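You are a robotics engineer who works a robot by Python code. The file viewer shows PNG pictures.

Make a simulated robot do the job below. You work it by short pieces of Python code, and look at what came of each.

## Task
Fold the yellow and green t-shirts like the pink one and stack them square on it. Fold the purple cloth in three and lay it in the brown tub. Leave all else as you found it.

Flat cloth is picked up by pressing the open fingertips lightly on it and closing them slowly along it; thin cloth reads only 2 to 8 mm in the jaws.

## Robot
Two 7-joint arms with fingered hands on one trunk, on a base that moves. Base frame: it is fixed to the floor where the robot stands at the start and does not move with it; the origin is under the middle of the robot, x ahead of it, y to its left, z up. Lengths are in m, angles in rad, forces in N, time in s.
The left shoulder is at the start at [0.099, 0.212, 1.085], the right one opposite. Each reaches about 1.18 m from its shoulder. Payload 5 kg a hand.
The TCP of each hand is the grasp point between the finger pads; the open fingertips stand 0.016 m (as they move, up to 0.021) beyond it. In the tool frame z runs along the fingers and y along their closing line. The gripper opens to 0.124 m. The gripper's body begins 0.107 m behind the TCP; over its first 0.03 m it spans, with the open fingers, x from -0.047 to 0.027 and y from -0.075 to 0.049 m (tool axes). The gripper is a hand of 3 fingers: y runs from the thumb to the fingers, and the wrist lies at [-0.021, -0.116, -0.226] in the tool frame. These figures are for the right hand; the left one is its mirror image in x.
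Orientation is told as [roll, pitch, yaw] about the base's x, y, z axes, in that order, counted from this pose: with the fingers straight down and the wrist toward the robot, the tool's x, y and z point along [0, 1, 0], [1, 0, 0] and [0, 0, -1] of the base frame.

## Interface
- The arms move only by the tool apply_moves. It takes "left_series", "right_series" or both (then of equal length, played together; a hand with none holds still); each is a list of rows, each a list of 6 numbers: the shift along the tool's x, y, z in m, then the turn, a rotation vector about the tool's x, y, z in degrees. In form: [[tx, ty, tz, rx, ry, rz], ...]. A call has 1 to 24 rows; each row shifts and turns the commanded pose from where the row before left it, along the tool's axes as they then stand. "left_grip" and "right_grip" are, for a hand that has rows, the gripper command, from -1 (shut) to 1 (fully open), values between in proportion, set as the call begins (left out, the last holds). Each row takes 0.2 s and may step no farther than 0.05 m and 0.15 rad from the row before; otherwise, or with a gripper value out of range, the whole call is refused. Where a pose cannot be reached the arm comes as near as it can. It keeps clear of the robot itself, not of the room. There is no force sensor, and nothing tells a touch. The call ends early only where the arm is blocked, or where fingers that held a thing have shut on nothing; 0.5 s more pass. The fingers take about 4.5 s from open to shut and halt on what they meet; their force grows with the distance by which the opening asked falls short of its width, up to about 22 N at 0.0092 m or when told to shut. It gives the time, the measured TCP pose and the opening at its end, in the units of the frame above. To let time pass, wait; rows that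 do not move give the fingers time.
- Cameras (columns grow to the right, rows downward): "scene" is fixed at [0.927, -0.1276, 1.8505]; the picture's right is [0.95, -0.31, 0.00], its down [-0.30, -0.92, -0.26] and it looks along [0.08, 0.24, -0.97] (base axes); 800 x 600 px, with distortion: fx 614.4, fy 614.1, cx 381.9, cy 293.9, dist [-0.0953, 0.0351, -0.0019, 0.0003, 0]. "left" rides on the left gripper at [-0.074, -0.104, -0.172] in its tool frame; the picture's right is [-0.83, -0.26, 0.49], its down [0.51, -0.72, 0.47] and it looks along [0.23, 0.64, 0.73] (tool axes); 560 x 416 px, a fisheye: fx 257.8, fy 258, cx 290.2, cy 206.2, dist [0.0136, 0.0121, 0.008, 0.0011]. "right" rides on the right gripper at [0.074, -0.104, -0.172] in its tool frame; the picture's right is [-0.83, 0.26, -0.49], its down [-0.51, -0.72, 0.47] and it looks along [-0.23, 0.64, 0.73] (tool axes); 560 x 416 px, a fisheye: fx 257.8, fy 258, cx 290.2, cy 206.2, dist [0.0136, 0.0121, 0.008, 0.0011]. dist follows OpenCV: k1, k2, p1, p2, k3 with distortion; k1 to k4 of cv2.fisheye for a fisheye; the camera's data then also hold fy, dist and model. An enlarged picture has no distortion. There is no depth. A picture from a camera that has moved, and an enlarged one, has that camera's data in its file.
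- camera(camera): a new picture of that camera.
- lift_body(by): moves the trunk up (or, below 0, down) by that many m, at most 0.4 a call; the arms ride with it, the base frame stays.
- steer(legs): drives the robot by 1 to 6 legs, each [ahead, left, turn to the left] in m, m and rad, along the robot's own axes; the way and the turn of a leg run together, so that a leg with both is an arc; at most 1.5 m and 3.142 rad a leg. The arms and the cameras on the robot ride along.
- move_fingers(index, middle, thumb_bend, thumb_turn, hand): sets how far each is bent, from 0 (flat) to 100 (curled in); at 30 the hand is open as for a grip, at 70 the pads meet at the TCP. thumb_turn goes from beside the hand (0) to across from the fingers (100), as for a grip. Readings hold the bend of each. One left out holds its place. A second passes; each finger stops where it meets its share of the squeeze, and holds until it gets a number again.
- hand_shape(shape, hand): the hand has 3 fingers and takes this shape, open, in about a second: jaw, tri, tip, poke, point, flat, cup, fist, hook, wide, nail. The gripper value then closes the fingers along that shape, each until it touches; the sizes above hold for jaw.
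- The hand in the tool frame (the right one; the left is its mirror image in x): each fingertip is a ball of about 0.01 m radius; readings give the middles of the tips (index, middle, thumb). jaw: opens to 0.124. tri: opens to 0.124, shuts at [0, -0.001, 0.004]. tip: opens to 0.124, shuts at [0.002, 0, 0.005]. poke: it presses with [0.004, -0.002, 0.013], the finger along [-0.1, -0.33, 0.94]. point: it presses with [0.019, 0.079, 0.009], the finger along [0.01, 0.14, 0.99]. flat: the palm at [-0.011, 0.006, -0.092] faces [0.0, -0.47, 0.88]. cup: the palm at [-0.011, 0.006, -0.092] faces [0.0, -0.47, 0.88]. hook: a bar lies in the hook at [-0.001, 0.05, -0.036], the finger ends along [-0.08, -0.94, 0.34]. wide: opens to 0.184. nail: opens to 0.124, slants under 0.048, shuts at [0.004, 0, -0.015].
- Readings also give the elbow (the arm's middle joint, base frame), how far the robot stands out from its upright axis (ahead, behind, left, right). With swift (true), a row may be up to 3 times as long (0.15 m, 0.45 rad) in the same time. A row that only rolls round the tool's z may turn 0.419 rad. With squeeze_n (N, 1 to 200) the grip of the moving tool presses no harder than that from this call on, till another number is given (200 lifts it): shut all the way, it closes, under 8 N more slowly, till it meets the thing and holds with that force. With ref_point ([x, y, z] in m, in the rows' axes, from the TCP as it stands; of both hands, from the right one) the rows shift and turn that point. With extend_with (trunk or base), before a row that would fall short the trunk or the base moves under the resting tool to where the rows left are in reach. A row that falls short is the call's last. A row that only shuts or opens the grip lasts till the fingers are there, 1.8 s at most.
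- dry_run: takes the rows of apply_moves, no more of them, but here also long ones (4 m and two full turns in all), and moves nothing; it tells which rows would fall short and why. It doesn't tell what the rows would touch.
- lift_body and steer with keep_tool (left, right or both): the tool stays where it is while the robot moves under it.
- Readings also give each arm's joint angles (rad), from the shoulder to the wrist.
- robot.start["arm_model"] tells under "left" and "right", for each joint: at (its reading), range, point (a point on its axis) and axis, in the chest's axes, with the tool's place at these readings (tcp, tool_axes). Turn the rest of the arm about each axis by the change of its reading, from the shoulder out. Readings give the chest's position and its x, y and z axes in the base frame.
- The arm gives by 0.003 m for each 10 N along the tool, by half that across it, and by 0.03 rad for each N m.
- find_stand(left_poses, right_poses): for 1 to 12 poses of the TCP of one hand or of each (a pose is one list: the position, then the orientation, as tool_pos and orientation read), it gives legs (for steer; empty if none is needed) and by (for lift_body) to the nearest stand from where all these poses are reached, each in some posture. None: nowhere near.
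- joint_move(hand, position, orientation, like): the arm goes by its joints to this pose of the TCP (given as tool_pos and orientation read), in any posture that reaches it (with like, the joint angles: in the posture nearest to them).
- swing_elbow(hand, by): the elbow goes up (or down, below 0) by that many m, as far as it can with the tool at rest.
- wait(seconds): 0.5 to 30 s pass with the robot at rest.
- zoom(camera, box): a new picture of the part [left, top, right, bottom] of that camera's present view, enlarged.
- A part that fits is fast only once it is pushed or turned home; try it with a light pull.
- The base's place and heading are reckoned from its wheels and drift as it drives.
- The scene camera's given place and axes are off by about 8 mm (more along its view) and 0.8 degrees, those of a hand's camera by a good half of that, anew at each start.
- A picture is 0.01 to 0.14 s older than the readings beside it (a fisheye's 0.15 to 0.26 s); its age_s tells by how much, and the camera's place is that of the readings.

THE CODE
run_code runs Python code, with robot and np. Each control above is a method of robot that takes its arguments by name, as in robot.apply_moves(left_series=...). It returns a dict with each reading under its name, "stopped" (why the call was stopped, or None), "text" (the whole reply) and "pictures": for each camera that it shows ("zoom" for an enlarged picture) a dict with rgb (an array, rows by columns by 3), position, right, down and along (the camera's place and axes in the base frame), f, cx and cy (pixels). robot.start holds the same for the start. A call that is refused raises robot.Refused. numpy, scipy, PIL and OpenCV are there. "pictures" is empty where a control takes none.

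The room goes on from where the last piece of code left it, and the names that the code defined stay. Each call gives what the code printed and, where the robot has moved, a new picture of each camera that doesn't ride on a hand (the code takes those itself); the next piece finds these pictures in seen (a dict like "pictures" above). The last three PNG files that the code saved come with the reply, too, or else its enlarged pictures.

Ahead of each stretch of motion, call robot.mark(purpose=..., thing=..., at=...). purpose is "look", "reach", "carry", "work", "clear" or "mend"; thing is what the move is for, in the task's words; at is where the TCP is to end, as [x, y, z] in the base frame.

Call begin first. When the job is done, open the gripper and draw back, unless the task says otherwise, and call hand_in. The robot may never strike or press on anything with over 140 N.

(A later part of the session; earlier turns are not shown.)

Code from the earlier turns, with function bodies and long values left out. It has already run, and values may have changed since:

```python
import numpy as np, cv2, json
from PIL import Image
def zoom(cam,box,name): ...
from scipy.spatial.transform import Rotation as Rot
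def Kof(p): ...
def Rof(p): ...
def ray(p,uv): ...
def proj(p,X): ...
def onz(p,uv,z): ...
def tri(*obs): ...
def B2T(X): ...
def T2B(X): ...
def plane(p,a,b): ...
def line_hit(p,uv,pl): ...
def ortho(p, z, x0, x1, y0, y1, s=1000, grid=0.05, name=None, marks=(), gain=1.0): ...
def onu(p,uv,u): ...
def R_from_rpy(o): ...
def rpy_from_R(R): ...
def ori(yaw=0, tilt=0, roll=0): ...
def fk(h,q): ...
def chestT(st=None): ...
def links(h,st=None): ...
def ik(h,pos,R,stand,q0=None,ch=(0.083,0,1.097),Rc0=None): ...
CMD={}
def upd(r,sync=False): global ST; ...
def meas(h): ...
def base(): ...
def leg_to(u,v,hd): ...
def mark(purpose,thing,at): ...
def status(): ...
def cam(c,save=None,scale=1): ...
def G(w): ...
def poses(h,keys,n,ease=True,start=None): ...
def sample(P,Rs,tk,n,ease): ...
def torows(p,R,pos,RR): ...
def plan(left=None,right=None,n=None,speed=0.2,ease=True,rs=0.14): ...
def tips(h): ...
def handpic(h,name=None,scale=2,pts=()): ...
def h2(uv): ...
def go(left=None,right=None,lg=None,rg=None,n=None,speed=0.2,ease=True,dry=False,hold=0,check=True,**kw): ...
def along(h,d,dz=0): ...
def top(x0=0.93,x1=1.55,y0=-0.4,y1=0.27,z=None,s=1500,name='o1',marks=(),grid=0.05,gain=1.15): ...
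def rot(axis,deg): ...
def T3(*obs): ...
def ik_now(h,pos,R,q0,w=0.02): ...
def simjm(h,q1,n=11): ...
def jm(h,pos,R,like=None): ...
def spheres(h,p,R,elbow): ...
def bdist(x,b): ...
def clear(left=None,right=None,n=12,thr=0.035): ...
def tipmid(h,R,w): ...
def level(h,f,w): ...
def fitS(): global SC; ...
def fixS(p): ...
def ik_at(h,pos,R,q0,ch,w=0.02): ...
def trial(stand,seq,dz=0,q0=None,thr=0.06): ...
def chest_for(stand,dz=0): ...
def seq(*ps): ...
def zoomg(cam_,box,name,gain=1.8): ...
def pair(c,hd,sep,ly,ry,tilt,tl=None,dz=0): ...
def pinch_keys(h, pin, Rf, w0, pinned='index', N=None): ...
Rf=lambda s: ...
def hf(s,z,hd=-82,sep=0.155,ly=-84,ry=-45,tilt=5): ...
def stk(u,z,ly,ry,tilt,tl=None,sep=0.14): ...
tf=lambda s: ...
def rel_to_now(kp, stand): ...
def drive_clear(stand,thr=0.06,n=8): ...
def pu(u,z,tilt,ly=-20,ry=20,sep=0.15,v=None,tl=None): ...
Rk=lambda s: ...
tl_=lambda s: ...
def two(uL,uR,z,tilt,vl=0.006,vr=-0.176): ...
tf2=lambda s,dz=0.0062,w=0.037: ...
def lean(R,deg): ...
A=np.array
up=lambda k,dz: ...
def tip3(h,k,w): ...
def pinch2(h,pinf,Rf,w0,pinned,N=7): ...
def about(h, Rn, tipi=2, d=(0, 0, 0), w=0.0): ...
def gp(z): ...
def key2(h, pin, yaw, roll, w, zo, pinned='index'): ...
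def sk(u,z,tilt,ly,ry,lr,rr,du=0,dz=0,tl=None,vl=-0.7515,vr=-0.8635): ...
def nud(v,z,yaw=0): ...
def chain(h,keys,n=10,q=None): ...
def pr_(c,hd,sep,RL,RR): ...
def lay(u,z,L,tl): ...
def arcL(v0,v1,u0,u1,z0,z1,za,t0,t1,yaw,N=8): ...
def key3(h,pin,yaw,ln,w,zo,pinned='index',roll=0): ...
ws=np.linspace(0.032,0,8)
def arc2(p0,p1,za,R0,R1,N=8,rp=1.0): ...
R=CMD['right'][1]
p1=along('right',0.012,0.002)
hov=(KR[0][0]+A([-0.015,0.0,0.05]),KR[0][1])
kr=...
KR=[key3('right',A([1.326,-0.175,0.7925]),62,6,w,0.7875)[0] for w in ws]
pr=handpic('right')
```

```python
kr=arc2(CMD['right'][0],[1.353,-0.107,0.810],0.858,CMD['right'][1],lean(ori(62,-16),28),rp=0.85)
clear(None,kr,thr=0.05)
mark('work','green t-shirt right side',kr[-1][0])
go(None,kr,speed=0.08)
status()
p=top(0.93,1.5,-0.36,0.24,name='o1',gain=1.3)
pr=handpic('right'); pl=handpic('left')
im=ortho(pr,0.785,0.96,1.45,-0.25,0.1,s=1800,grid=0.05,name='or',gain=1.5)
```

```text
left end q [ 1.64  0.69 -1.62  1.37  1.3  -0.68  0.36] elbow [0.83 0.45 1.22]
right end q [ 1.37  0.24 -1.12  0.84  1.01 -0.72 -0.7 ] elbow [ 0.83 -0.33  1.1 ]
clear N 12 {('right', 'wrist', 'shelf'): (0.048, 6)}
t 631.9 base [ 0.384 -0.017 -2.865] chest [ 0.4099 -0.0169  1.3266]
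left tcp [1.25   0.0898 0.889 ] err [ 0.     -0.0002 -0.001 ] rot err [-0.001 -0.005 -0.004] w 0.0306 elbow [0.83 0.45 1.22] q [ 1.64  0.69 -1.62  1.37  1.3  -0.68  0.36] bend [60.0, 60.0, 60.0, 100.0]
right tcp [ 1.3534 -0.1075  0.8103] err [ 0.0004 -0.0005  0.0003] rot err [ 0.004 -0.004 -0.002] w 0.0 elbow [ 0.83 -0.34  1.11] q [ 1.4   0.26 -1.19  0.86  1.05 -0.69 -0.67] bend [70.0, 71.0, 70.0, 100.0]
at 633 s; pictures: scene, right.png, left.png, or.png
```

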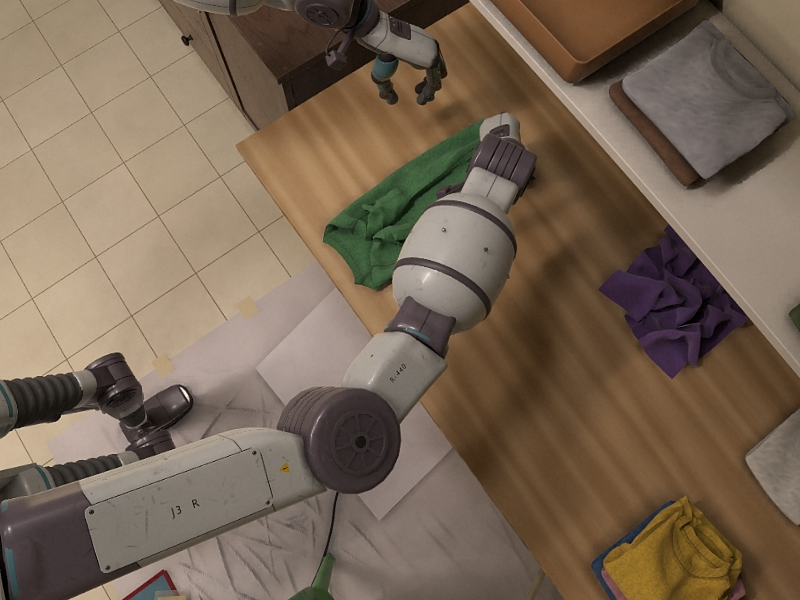

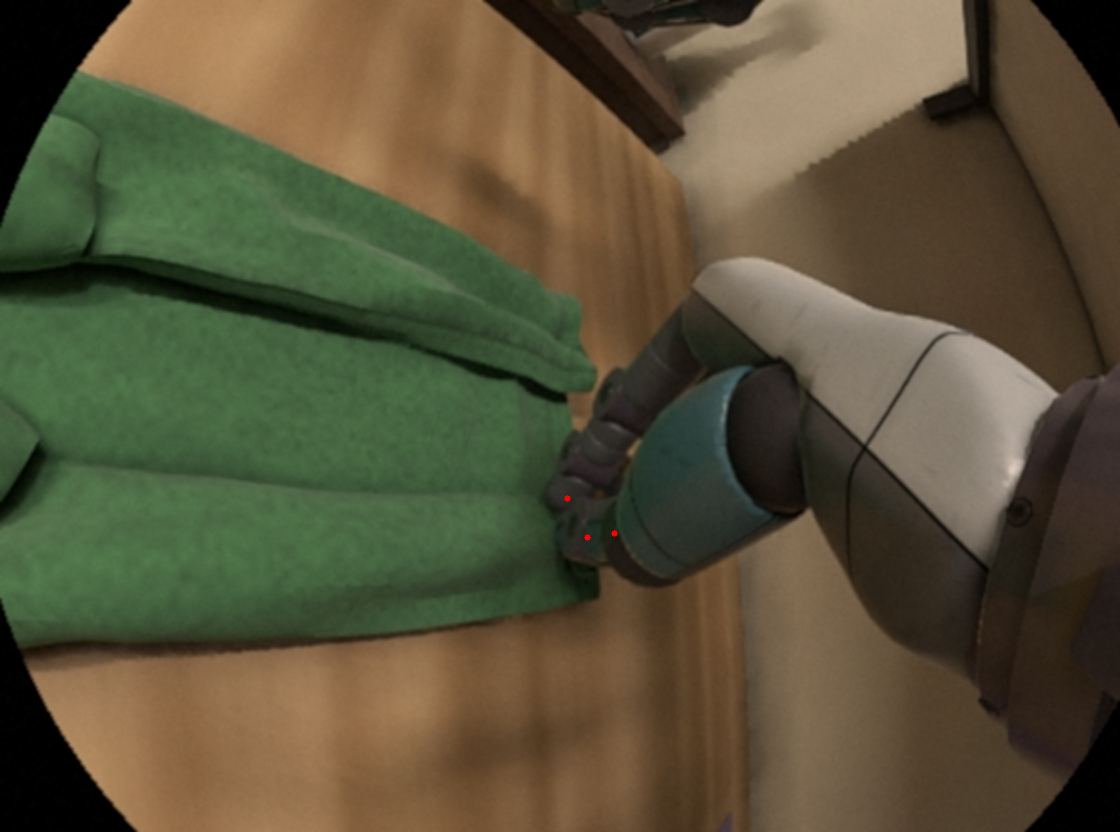

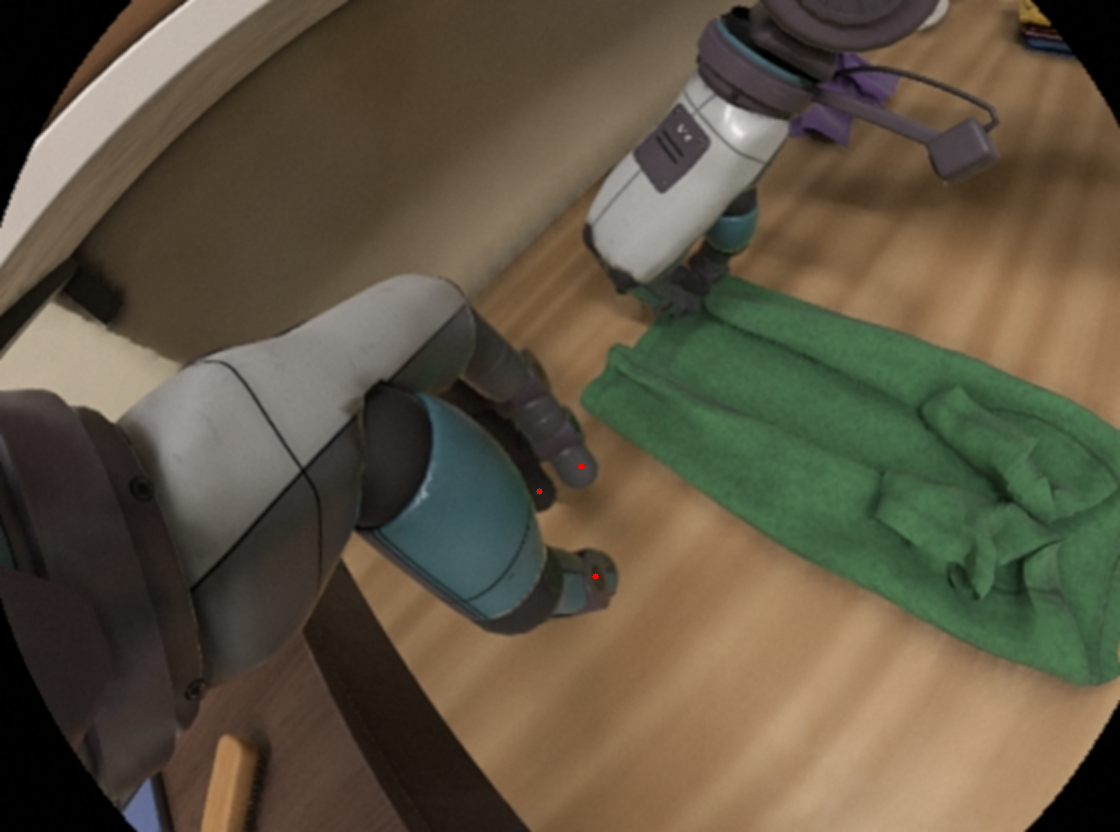

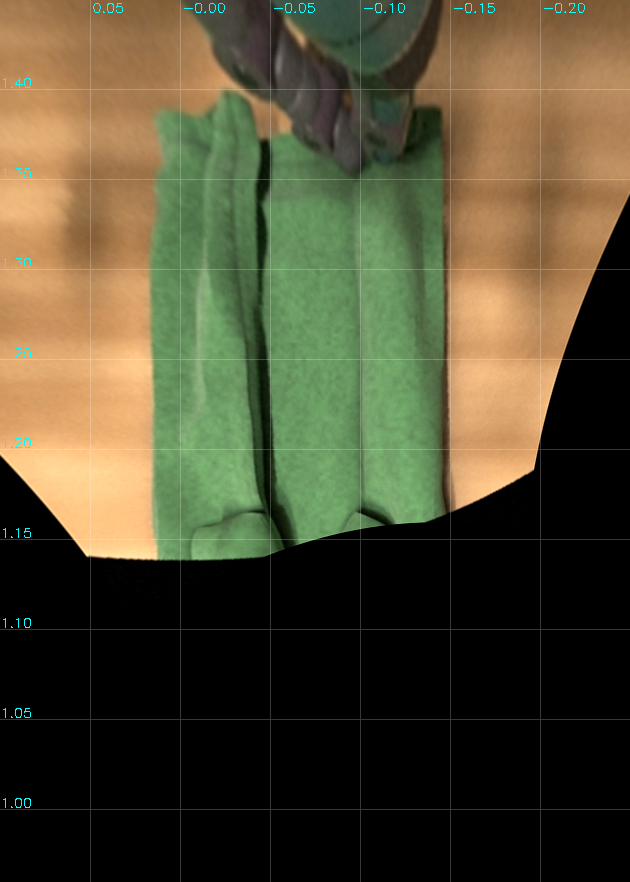

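```python
R=CMD['right'][1]
go(None,[(CMD['right'][0]+A([0.0,0.006,-0.003]),R)],speed=0.04)
print(tips('right').round(4))
p1=along('right',0.015,0.001)
mark('clear','green t-shirt right side',p1+A([-0.04,-0.04,0.06]))
go(None,[(p1,R)],rg=G(0.03),n=5,ease=False,hold=1)
kr=[(p1+A([-0.002,0.004,0.03]),R),(A([1.335,-0.11,0.862]),lean(ori(45,-8),18)),(A([1.33,-0.145,0.86]),ori(22,4,8))]
clear(None,kr,thr=0.05)
go(None,kr,speed=0.15)
status()
pr=handpic('right'); pl=handpic('left')
im=ortho(pr,0.785,1.1,1.45,-0.25,0.1,s=2000,grid=0.05,name='or',gain=1.5)
```

```text
[[ 1.3495 -0.0914  0.7974]
 [ 1.3684 -0.1057  0.8084]
 [ 1.3509 -0.1084  0.8056]]
left end q [ 1.64  0.69 -1.62  1.37  1.3  -0.68  0.36] elbow [0.83 0.45 1.22]
right end q [ 1.35  0.36 -0.99  0.97  1.08 -0.84  0.02] elbow [ 0.81 -0.39  1.1 ]
clear N 12 {('right', 'wrist', 'shelf'): (0.048, 2)}
t 637.4 base [ 0.384 -0.017 -2.865] chest [ 0.4101 -0.0171  1.3261]
left tcp [1.2499 0.0897 0.8887] err [-0.0001 -0.0003 -0.0013] rot err [-0.003 -0.004 -0.004] w 0.0306 elbow [0.83 0.45 1.22] q [ 1.64  0.69 -1.62  1.37  1.3  -0.68  0.36] bend [60.0, 60.0, 60.0, 100.0]
right tcp [ 1.3305 -0.1458  0.8599] err [ 0.0005 -0.0008 -0.0001] rot err [-0.001 -0.002 -0.004] w 0.0319 elbow [ 0.81 -0.39  1.1 ] q [ 1.35  0.37 -0.99  0.98  1.07 -0.84  0.02] bend [60.0, 60.0, 60.0, 100.0]
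at 637 s; pictures: scene, right.png, left.png, or.png
```

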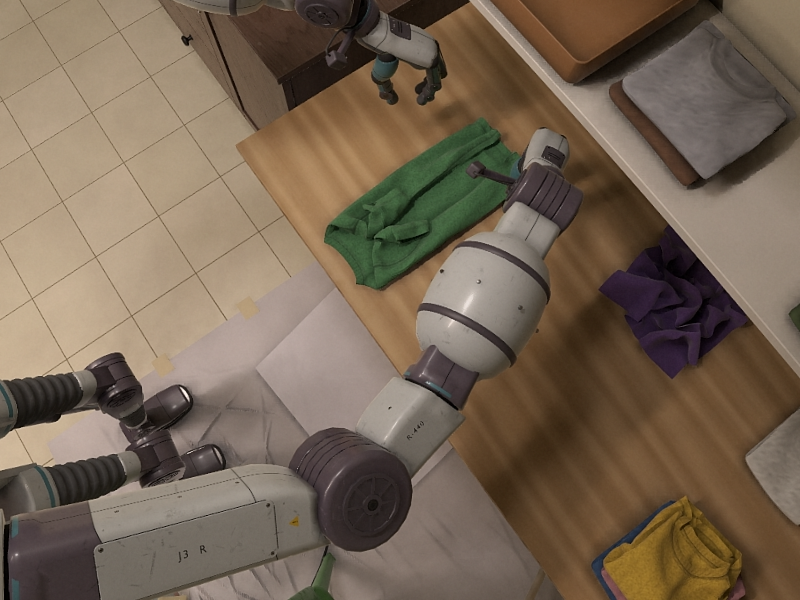

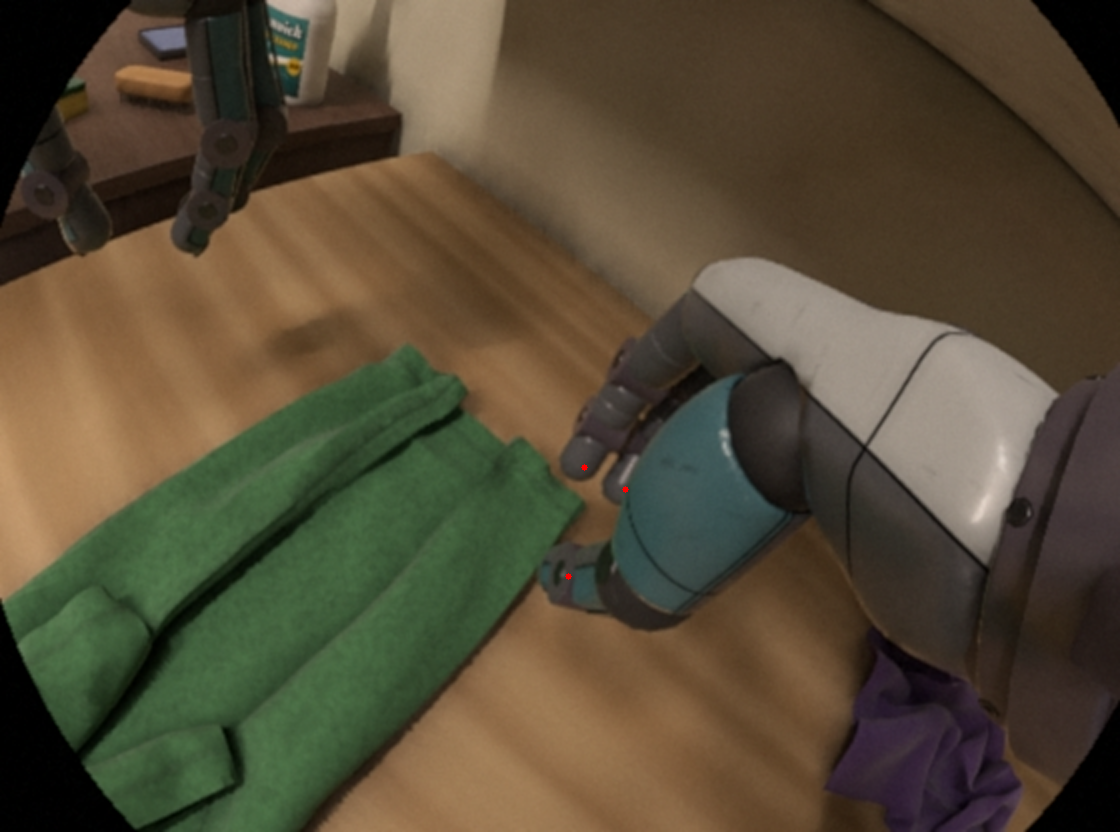

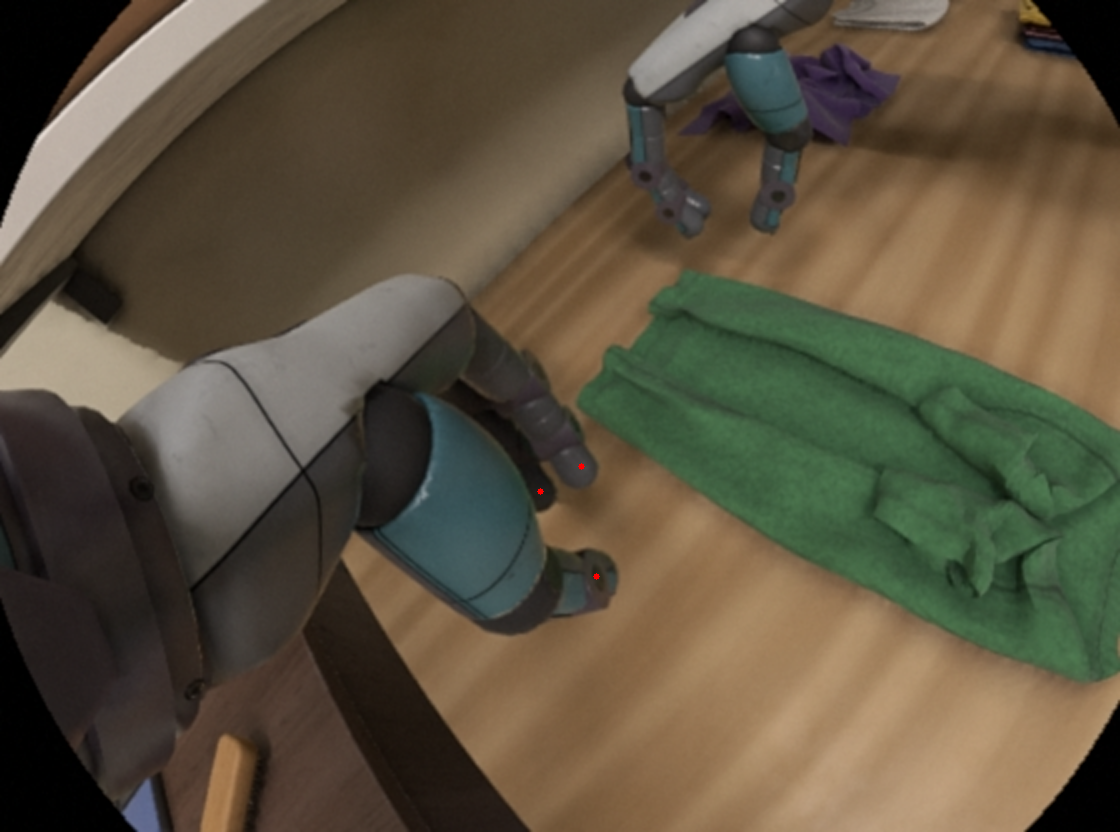

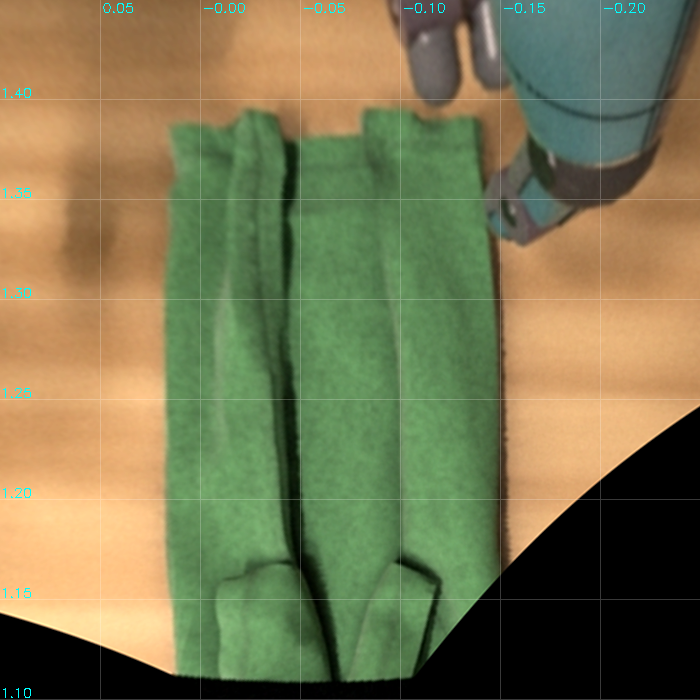

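```python
im=ortho(pl,0.79,1.1,1.45,-0.25,0.1,s=2000,grid=0.05,name='ol',gain=1.5)
def clampK(h,pin,yaw,roll,w0,z0,z1,zo,N=8):
    return [key2(h,A([pin[0],pin[1],z0+(z1-z0)*s]),yaw,roll,w0*(1-s),zo,pinned='thumb') for s in np.linspace(0,1,N+1)]
W0=0.042
CL=clampK('left',(1.346,0.0),-22,-8,W0,0.795,0.7925,0.7885); CR=clampK('right',(1.346,-0.121),22,8,W0,0.795,0.7925,0.7885)
print([round(c[1],1) for c in CL])
KL=[c[0] for c in CL]; KR=[c[0] for c in CR]
for h,K in(('left',KL),('right',KR)):
    print(h,tip3(h,K[0],W0).tolist(),tip3(h,K[-1],0).tolist(),sep='\n')
hl=(KL[0][0]+A([-0.025,0.005,0.045]),ori(-22,3,-8)); hr=(KR[0][0]+A([-0.025,-0.005,0.045]),ori(22,3,8))
clear([hl,KL[0],KL[-1]],[hr,KR[0],KR[-1]],thr=0.05,n=16); print(go([hl,KL[0],KL[-1]],[hr,KR[0],KR[-1]],dry=True))
```

```text
[-6.1, -6.3, -6.6, -7.0, -7.4, -8.0, -8.8, -10.0, -11.7]
left
[[1.3998, -0.0315, 0.7885], [1.4087, -0.0084, 0.7848], [1.346, 0.0, 0.795]]
[[1.3608, -0.0158, 0.7885], [1.3693, 0.0074, 0.7849], [1.346, 0.0, 0.7925]]
right
[[1.3998, -0.0895, 0.7885], [1.4087, -0.1126, 0.7848], [1.346, -0.121, 0.795]]
[[1.3608, -0.1052, 0.7885], [1.3693, -0.1284, 0.7849], [1.346, -0.121, 0.7925]]
left end q [ 1.57 -0.01 -1.42  0.16  1.6  -0.85 -0.22] elbow [0.89 0.13 1.17]
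right end q [ 1.54 -0.03 -0.98  0.16  1.21 -0.88 -0.34] elbow [ 0.87 -0.21  1.17]
clear N 16 {('left', 'wrist', 'shelf'): (0.004, 15), ('left', 'wrist', 'tub'): (0.025, 15), ('left', 'ik', ''): (-0.025, 15), ('right', 'wrist', 'shelf'): (0.004, 15), ('right', 'wrist', 'tub'): (0.035, 15), ('right', 'ik', ''): (-0.107, 15), ('right', 'wrist', 'shelfstack'): (0.038, 15), ('LR', 'cam', 'cam'): (0.024, 13), ('LR', 'knuckle', 'knuckle'): (0.038, 13)}
N 6 ['right hand would fall short: row 5 (row 5: the arm is stretched; short by 0.012 m and 0.035 rad; the last pose is in reach with the trunk moved by -0.05 m; with extend_with the robot looks for a place from which the rows are in reach)']
False
at 637 s; pictures: scene, ol.png
```

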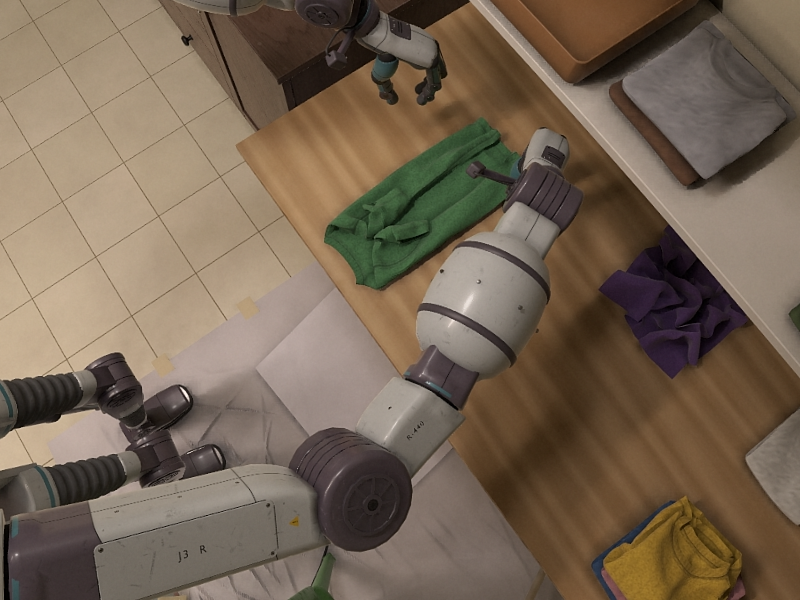

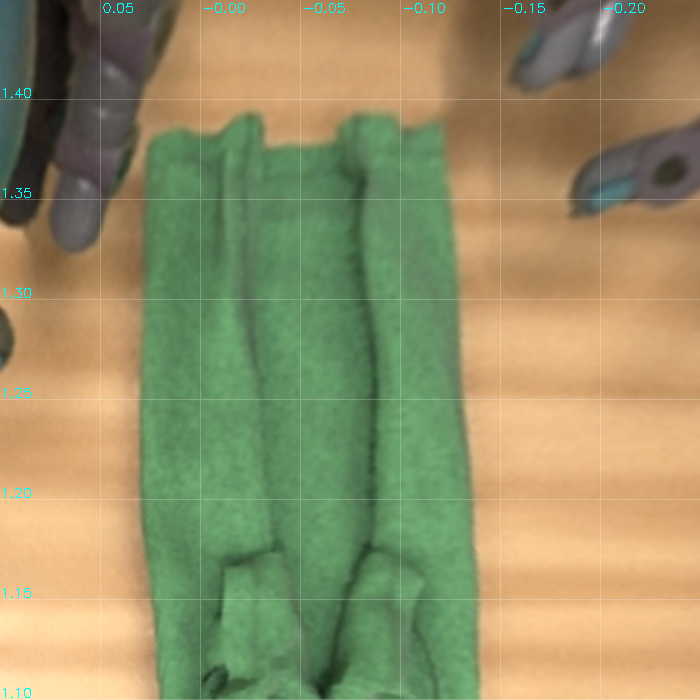

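```python
def clampT(h,pin,R0,R1,w0,z0,z1,pinned='thumb',N=8):
    sl=Rot.from_matrix(R1@R0.T).as_rotvec()
    return pinch2(h,lambda s:A([pin[0],pin[1],z0+(z1-z0)*s]),lambda s:Rot.from_rotvec(sl*s).as_matrix()@R0,w0,pinned,N)
for yaw,t0,t1,rl in((22,-2,0,5),(24,-1,1,5),(18,-1,1,6)):
    KL=clampT('left',(1.345,0.004),ori(-yaw,t0,-rl),ori(-yaw,t1,-rl),W0,0.7925,0.7905)
    KR=clampT('right',(1.346,-0.121),ori(yaw,t0,rl),ori(yaw,t1,rl),W0,0.7935,0.7915)
    for h,K in(('left',KL),('right',KR)):
        print(h,tip3(h,K[0],W0).tolist(),tip3(h,K[-1],0).tolist(),sep='\n')
    hl=(KL[0][0]+A([-0.025,0.005,0.04]),ori(-yaw,5,-rl)); hr=(KR[0][0]+A([-0.025,-0.005,0.04]),ori(yaw,5,rl))
    clear([hl,KL[0],KL[-1]],[hr,KR[0],KR[-1]],thr=0.05,n=16); print(go([hl,KL[0],KL[-1]],[hr,KR[0],KR[-1]],dry=True,n=16))
```

```text
left
[[1.399, -0.0276, 0.7899], [1.4083, -0.0045, 0.7875], [1.345, 0.004, 0.7925]]
[[1.3601, -0.0119, 0.7901], [1.3695, 0.0112, 0.7877], [1.345, 0.004, 0.7905]]
right
[[1.4, -0.0894, 0.7909], [1.4093, -0.1125, 0.7885], [1.346, -0.121, 0.7935]]
[[1.3611, -0.1051, 0.7911], [1.3705, -0.1282, 0.7887], [1.346, -0.121, 0.7915]]
left end q [ 1.54  0.27 -1.56  0.74  1.35 -0.61  0.21] elbow [0.88 0.27 1.16]
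right end q [ 1.39  0.17 -1.    0.63  1.07 -0.79 -0.12] elbow [ 0.84 -0.3   1.11]
clear N 16 {('left', 'wrist', 'shelf'): (0.027, 13), ('left', 'wrist', 'tub'): (0.048, 13), ('right', 'wrist', 'shelf'): (0.026, 13), ('LR', 'cam', 'cam'): (0.024, 13), ('LR', 'knuckle', 'knuckle'): (0.038, 13)}
N 16 ['every row is in reach']
True
left
[[1.3979, -0.0295, 0.791], [1.408, -0.0067, 0.7886], [1.345, 0.004, 0.7925]]
[[1.3596, -0.0124, 0.7904], [1.3697, 0.0103, 0.7881], [1.345, 0.004, 0.7905]]
right
[[1.3989, -0.0875, 0.792], [1.409, -0.1103, 0.7896], [1.346, -0.121, 0.7935]]
[[1.3606, -0.1046, 0.7914], [1.3707, -0.1273, 0.7891], [1.346, -0.121, 0.7915]]
left end q [ 1.54  0.28 -1.55  0.74  1.39 -0.59  0.15] elbow [0.88 0.27 1.15]
right end q [ 1.39  0.18 -0.99  0.63  1.11 -0.77 -0.18] elbow [ 0.84 -0.31  1.1 ]
clear N 16 {('left', 'wrist', 'shelf'): (0.029, 13), ('left', 'wrist', 'tub'): (0.05, 13), ('right', 'wrist', 'shelf'): (0.028, 13), ('LR', 'knuckle', 'knuckle'): (0.035, 13), ('LR', 'cam', 'cam'): (0.032, 13)}
N 16 ['every row is in reach']
True
left
[[1.4011, -0.0238, 0.7912], [1.4088, -0.0001, 0.7884], [1.345, 0.004, 0.7925]]
[[1.3612, -0.0108, 0.7906], [1.3689, 0.0128, 0.7878], [1.345, 0.004, 0.7905]]
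right
[[1.4021, -0.0932, 0.7922], [1.4098, -0.1169, 0.7894], [1.346, -0.121, 0.7935]]
[[1.3622, -0.1062, 0.7916], [1.3699, -0.1298, 0.7888], [1.346, -0.121, 0.7915]]
left end q [ 1.54  0.29 -1.57  0.78  1.27 -0.59  0.37] elbow [0.88 0.28 1.16]
right end q [ 1.37  0.2  -1.    0.68  1.01 -0.77  0.  ] elbow [ 0.84 -0.31  1.1 ]
clear N 16 {('left', 'wrist', 'shelf'): (0.034, 13), ('right', 'wrist', 'shelf'): (0.032, 13), ('LR', 'cam', 'cam'): (0.02, 13)}
N 16 ['every row is in reach']
True
at 637 s; pictures: scene
```

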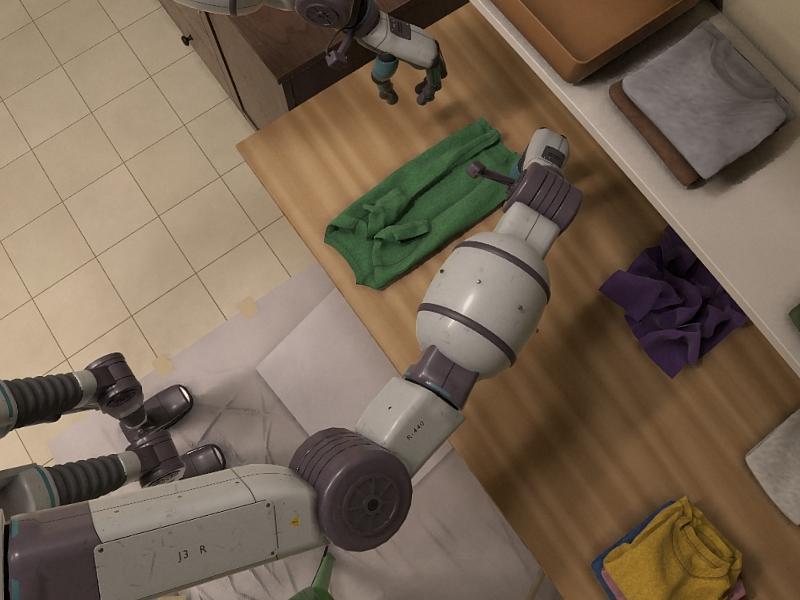

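```python
KL=clampT('left',(1.345,0.004),ori(-22,-3,-5),ori(-22,-2,-5),W0,0.793,0.791)
KR=clampT('right',(1.346,-0.121),ori(22,-3,5),ori(22,-2,5),W0,0.794,0.792)
hl=(KL[0][0]+A([-0.015,0.003,0.036]),ori(-22,3,-5)); hr=(KR[0][0]+A([-0.015,-0.003,0.036]),ori(22,3,5))
clear([hl,KL[0],KL[-1]],[hr,KR[0],KR[-1]],thr=0.04,n=16); print(go([hl,KL[0],KL[-1]],[hr,KR[0],KR[-1]],dry=True,n=16))
mark('reach','green t-shirt hem',KL[0][0])
go([hl],[hr],lg=G(W0),rg=G(W0),speed=0.15)
status()
pr=handpic('right'); pl=handpic('left')
a=ortho(pl,0.79,1.25,1.45,-0.18,0.08,s=2500,grid=0.05,gain=1.5,marks=[t[:2] for t in tip3('left',KL[0],W0)])
b=ortho(pr,0.79,1.25,1.45,-0.2,0.06,s=2500,grid=0.05,gain=1.5,marks=[t[:2] for t in tip3('right',KR[0],W0)])
Image.fromarray(np.concatenate([a,b],1)).save('o2.png')
```

```text
left end q [ 1.55  0.25 -1.56  0.69  1.4  -0.65  0.17] elbow [0.89 0.25 1.16]
right end q [ 1.41  0.15 -1.    0.57  1.08 -0.81 -0.15] elbow [ 0.85 -0.29  1.11]
clear N 16 {('left', 'wrist', 'shelf'): (0.023, 13), ('right', 'wrist', 'shelf'): (0.022, 13), ('LR', 'cam', 'cam'): (0.021, 13), ('LR', 'knuckle', 'knuckle'): (0.037, 13)}
N 16 ['every row is in reach']
True
t 639.1 base [ 0.384 -0.017 -2.865] chest [ 0.4104 -0.0176  1.326 ]
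left tcp [ 1.3581 -0.0053  0.8292] err [-0.0009 -0.0009 -0.0018] rot err [-0.005  0.006 -0.001] w 0.0416 elbow [0.89 0.29 1.17] q [ 1.58  0.32 -1.58  0.84  1.31 -0.6   0.31] bend [57.0, 56.0, 57.0, 100.0]
right tcp [ 1.3599 -0.1129  0.8311] err [-0.0001 -0.0003 -0.0009] rot err [ 0.003 -0.003 -0.006] w 0.0431 elbow [ 0.84 -0.33  1.11] q [ 1.39  0.23 -1.01  0.76  1.04 -0.78 -0.03] bend [57.0, 56.0, 56.0, 100.0]
at 639 s; pictures: scene, right.png, left.png, o2.png
```

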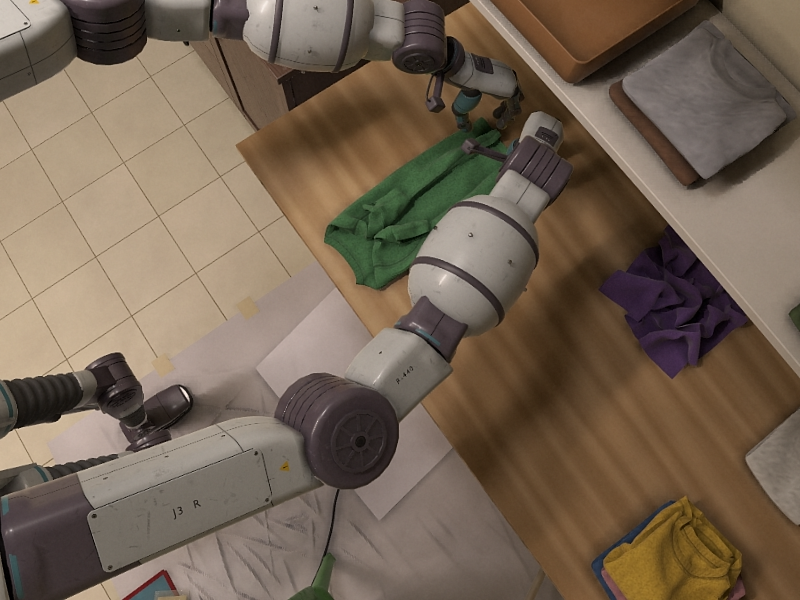

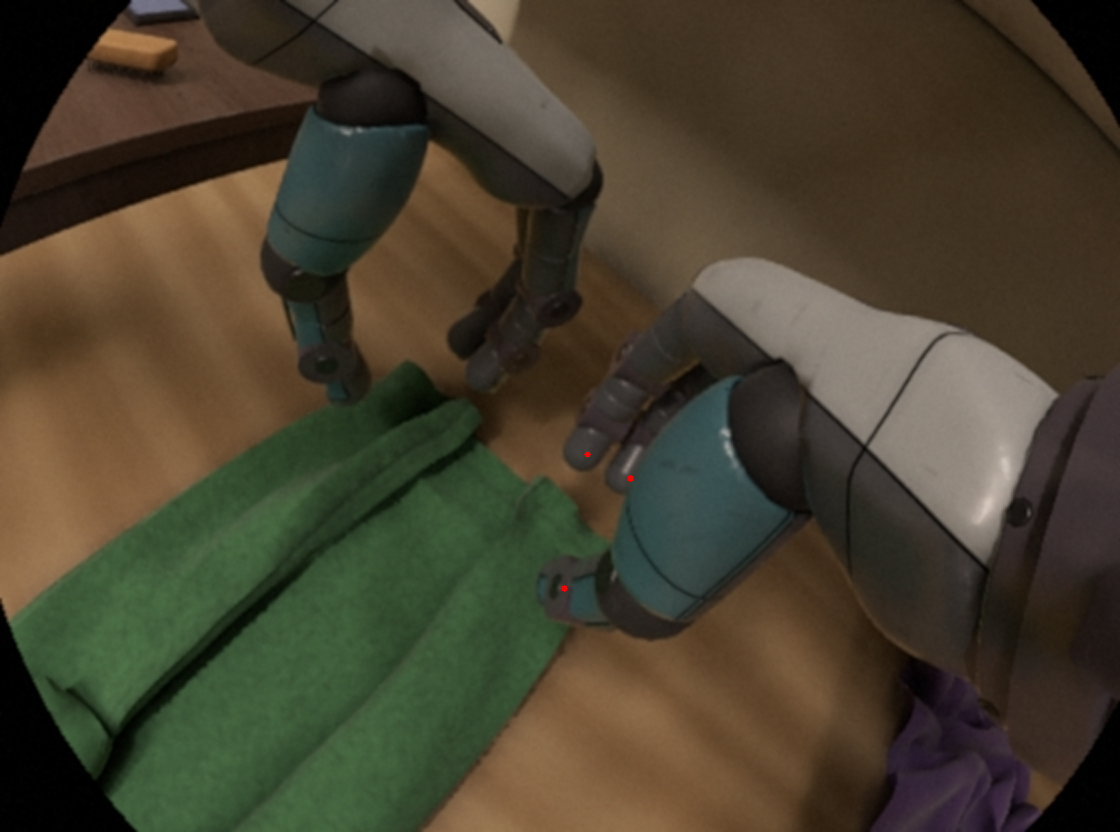

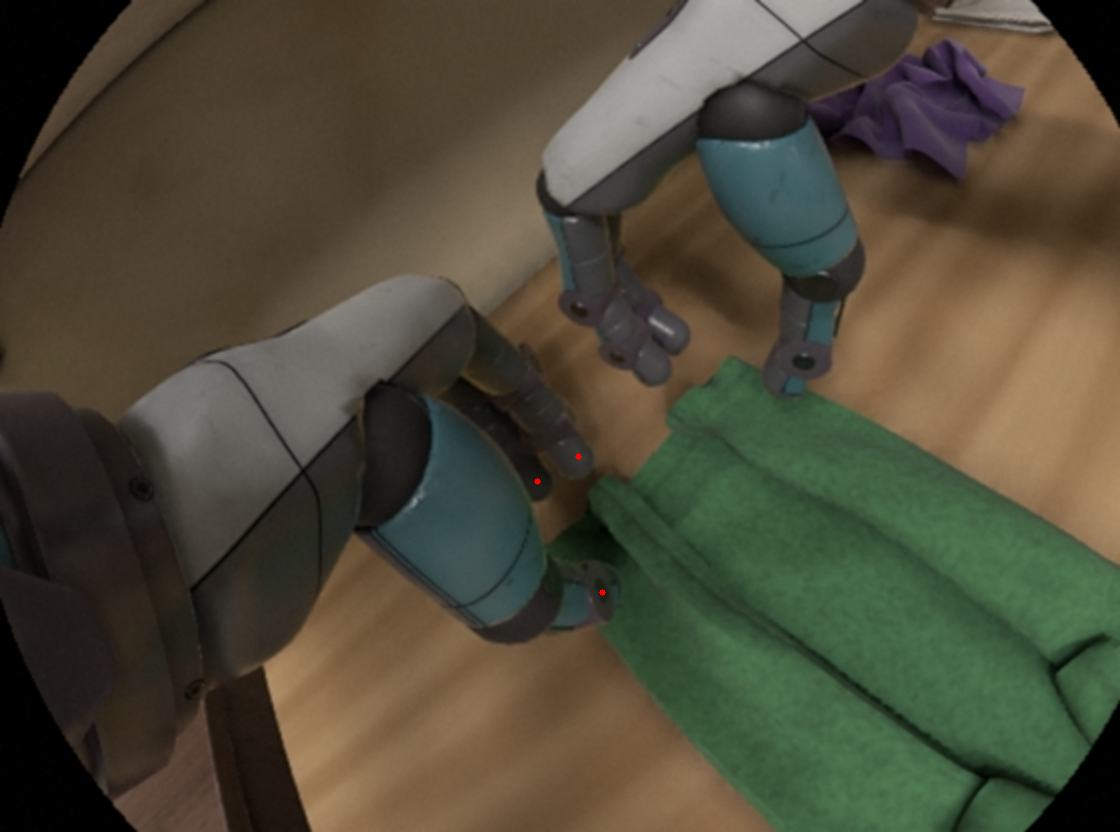

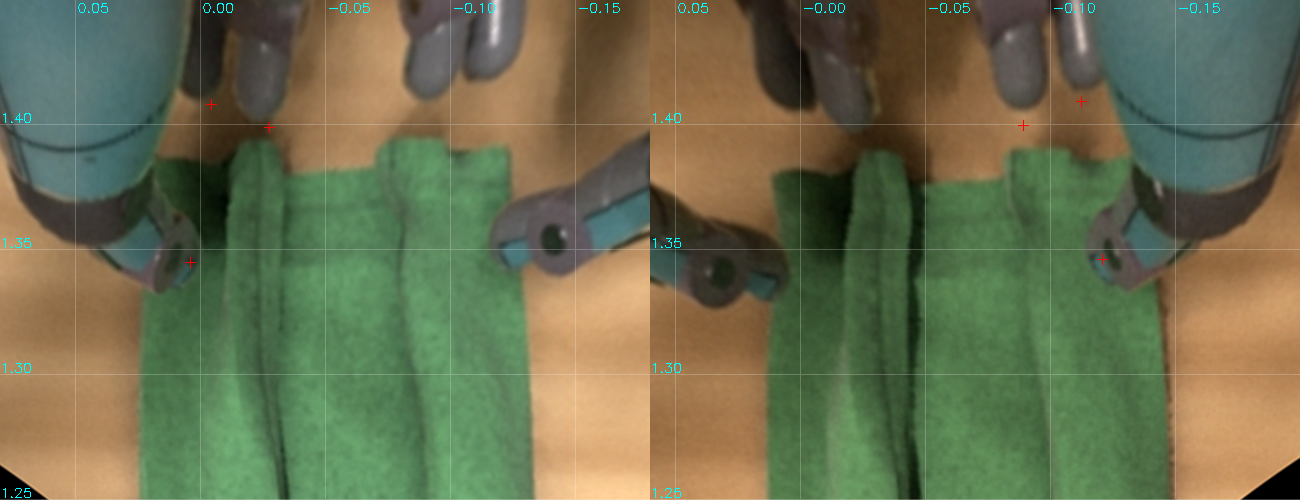

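```python
KL=clampT('left',(1.347,0.003),ori(-22,-3,-5),ori(-22,-2,-5),W0,0.793,0.791)
KR=clampT('right',(1.345,-0.120),ori(22,-3,5),ori(22,-2,5),W0,0.794,0.792)
go([up(KL[0],0.015),KL[0]],[up(KR[0],0.015),KR[0]],speed=0.08)
print(tips('left').round(4),tips('right').round(4))
go(KL[1:],KR[1:],lg=-1,rg=-1,n=8,ease=False,hold=3)
status(); print(tips('left').round(4),tips('right').round(4))
pr=handpic('right'); pl=handpic('left')
```

```text
[[ 1.3998 -0.0284  0.7923]
 [ 1.4084 -0.0062  0.7898]
 [ 1.3446  0.003   0.7947]] [[ 1.3985 -0.0885  0.7905]
 [ 1.4064 -0.1102  0.7894]
 [ 1.3421 -0.1189  0.7952]]
t 642.9 base [ 0.384 -0.017 -2.865] chest [ 0.4085 -0.0169  1.3267]
left tcp [ 1.3557 -0.0015  0.7964] err [-0.0008 -0.001   0.0022] rot err [-0.003  0.002 -0.001] w 0.0 elbow [0.89 0.25 1.16] q [ 1.55  0.24 -1.57  0.67  1.43 -0.65  0.14] bend [70.0, 71.0, 70.0, 100.0]
right tcp [ 1.3547 -0.1158  0.7974] err [0.0002 0.0007 0.0022] rot err [ 0.003  0.001 -0.004] w 0.0 elbow [ 0.85 -0.29  1.12] q [ 1.42  0.15 -1.04  0.56  1.12 -0.8  -0.13] bend [70.0, 71.0, 70.0, 100.0]
[[ 1.3507 -0.0157  0.7941]
 [ 1.3647  0.0109  0.7912]
 [ 1.3464  0.0005  0.7941]] [[ 1.3541 -0.1049  0.7932]
 [ 1.3653 -0.1282  0.7907]
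 [ 1.339  -0.1216  0.7934]]
at 644 s; pictures: scene, right.png, left.png
```

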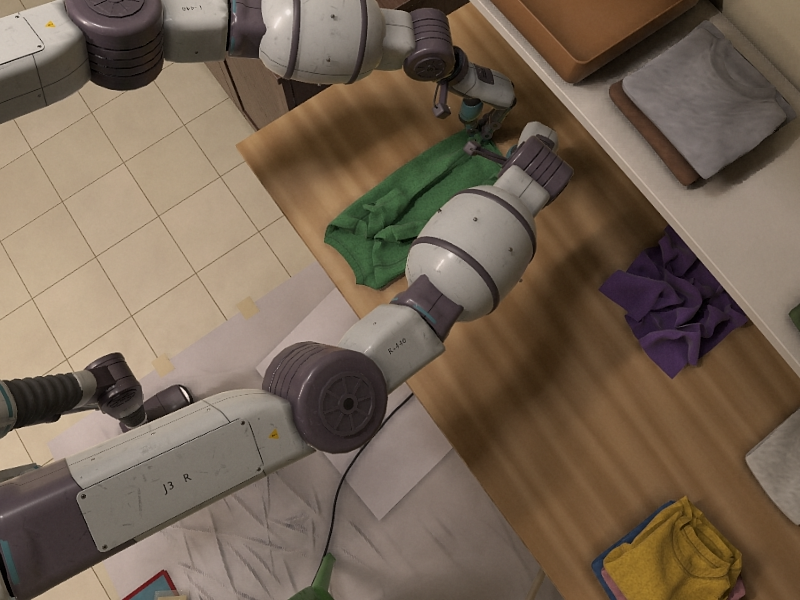

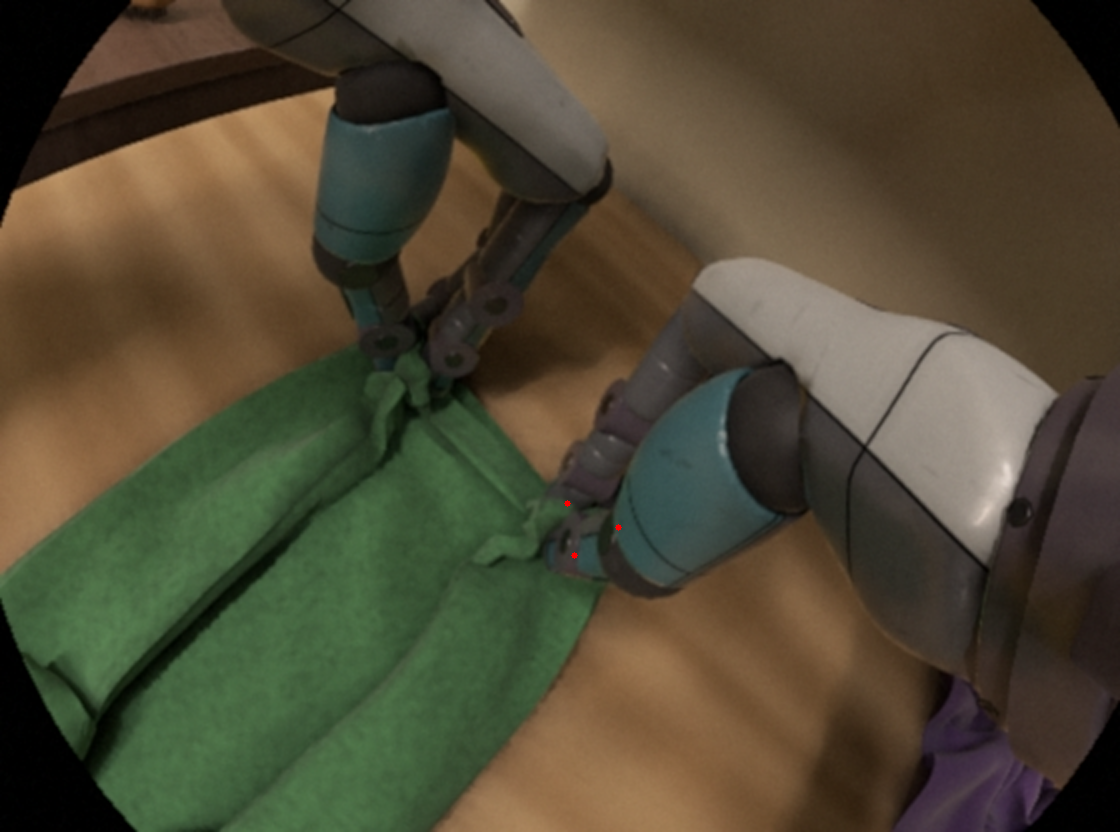

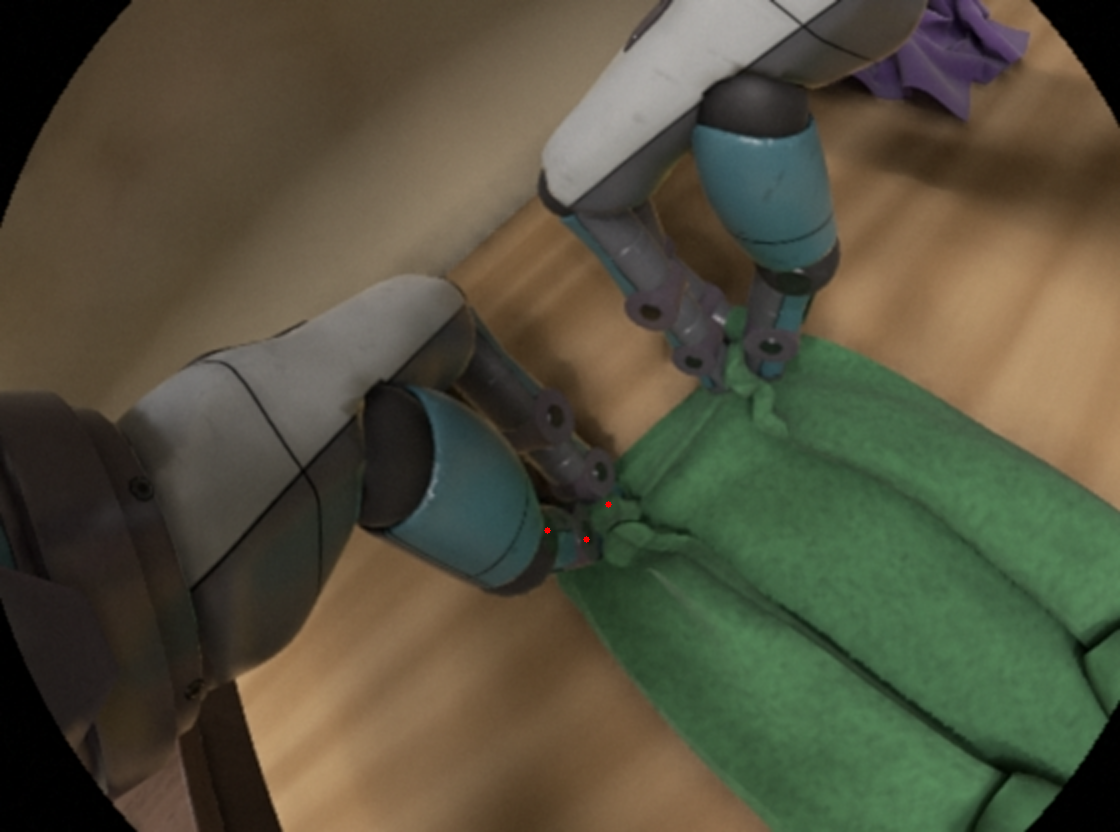

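```python
vl,vr=CMD['left'][0][1],CMD['right'][0][1]
def hk(u,z,t,dv=0,sp=0,yaw=22,rl=5):
    return (A([u+0.001,vl+dv+sp,z]),ori(-yaw,t,-rl)),(A([u-0.001,vr+dv-sp,z]),ori(yaw,t,rl))
P=[hk(1.34,0.825,3,0,0.001),hk(1.30,0.878,8,0,0.002),hk(1.24,0.915,12,-0.001,0.002),hk(1.19,0.925,15,-0.002,0.002),hk(1.11,0.895,20,-0.004,0.002),hk(1.05,0.83,24,-0.005,0.002)]
kl,kr=[p[0] for p in P],[p[1] for p in P]
clear(kl,kr,thr=0.04,n=20); print(go(kl,kr,dry=True,n=20))
mark('work','green t-shirt',kl[-1][0])
go(kl[:3],kr[:3],speed=0.10)
pr=handpic('right'); pl=handpic('left')
p=top(0.93,1.5,-0.36,0.24,name='o1',gain=1.3)
```

```text
left end q [ 1.13  0.82 -1.41  1.98 -0.09 -0.79  1.38] elbow [0.71 0.51 1.08]
right end q [ 0.73  0.76 -0.87  1.96  0.24 -0.65  0.73] elbow [ 0.57 -0.55  0.99]
clear N 20 {}
N 20 ['every row is in reach']
True
at 647 s; pictures: scene, right.png, left.png, o1.png
```

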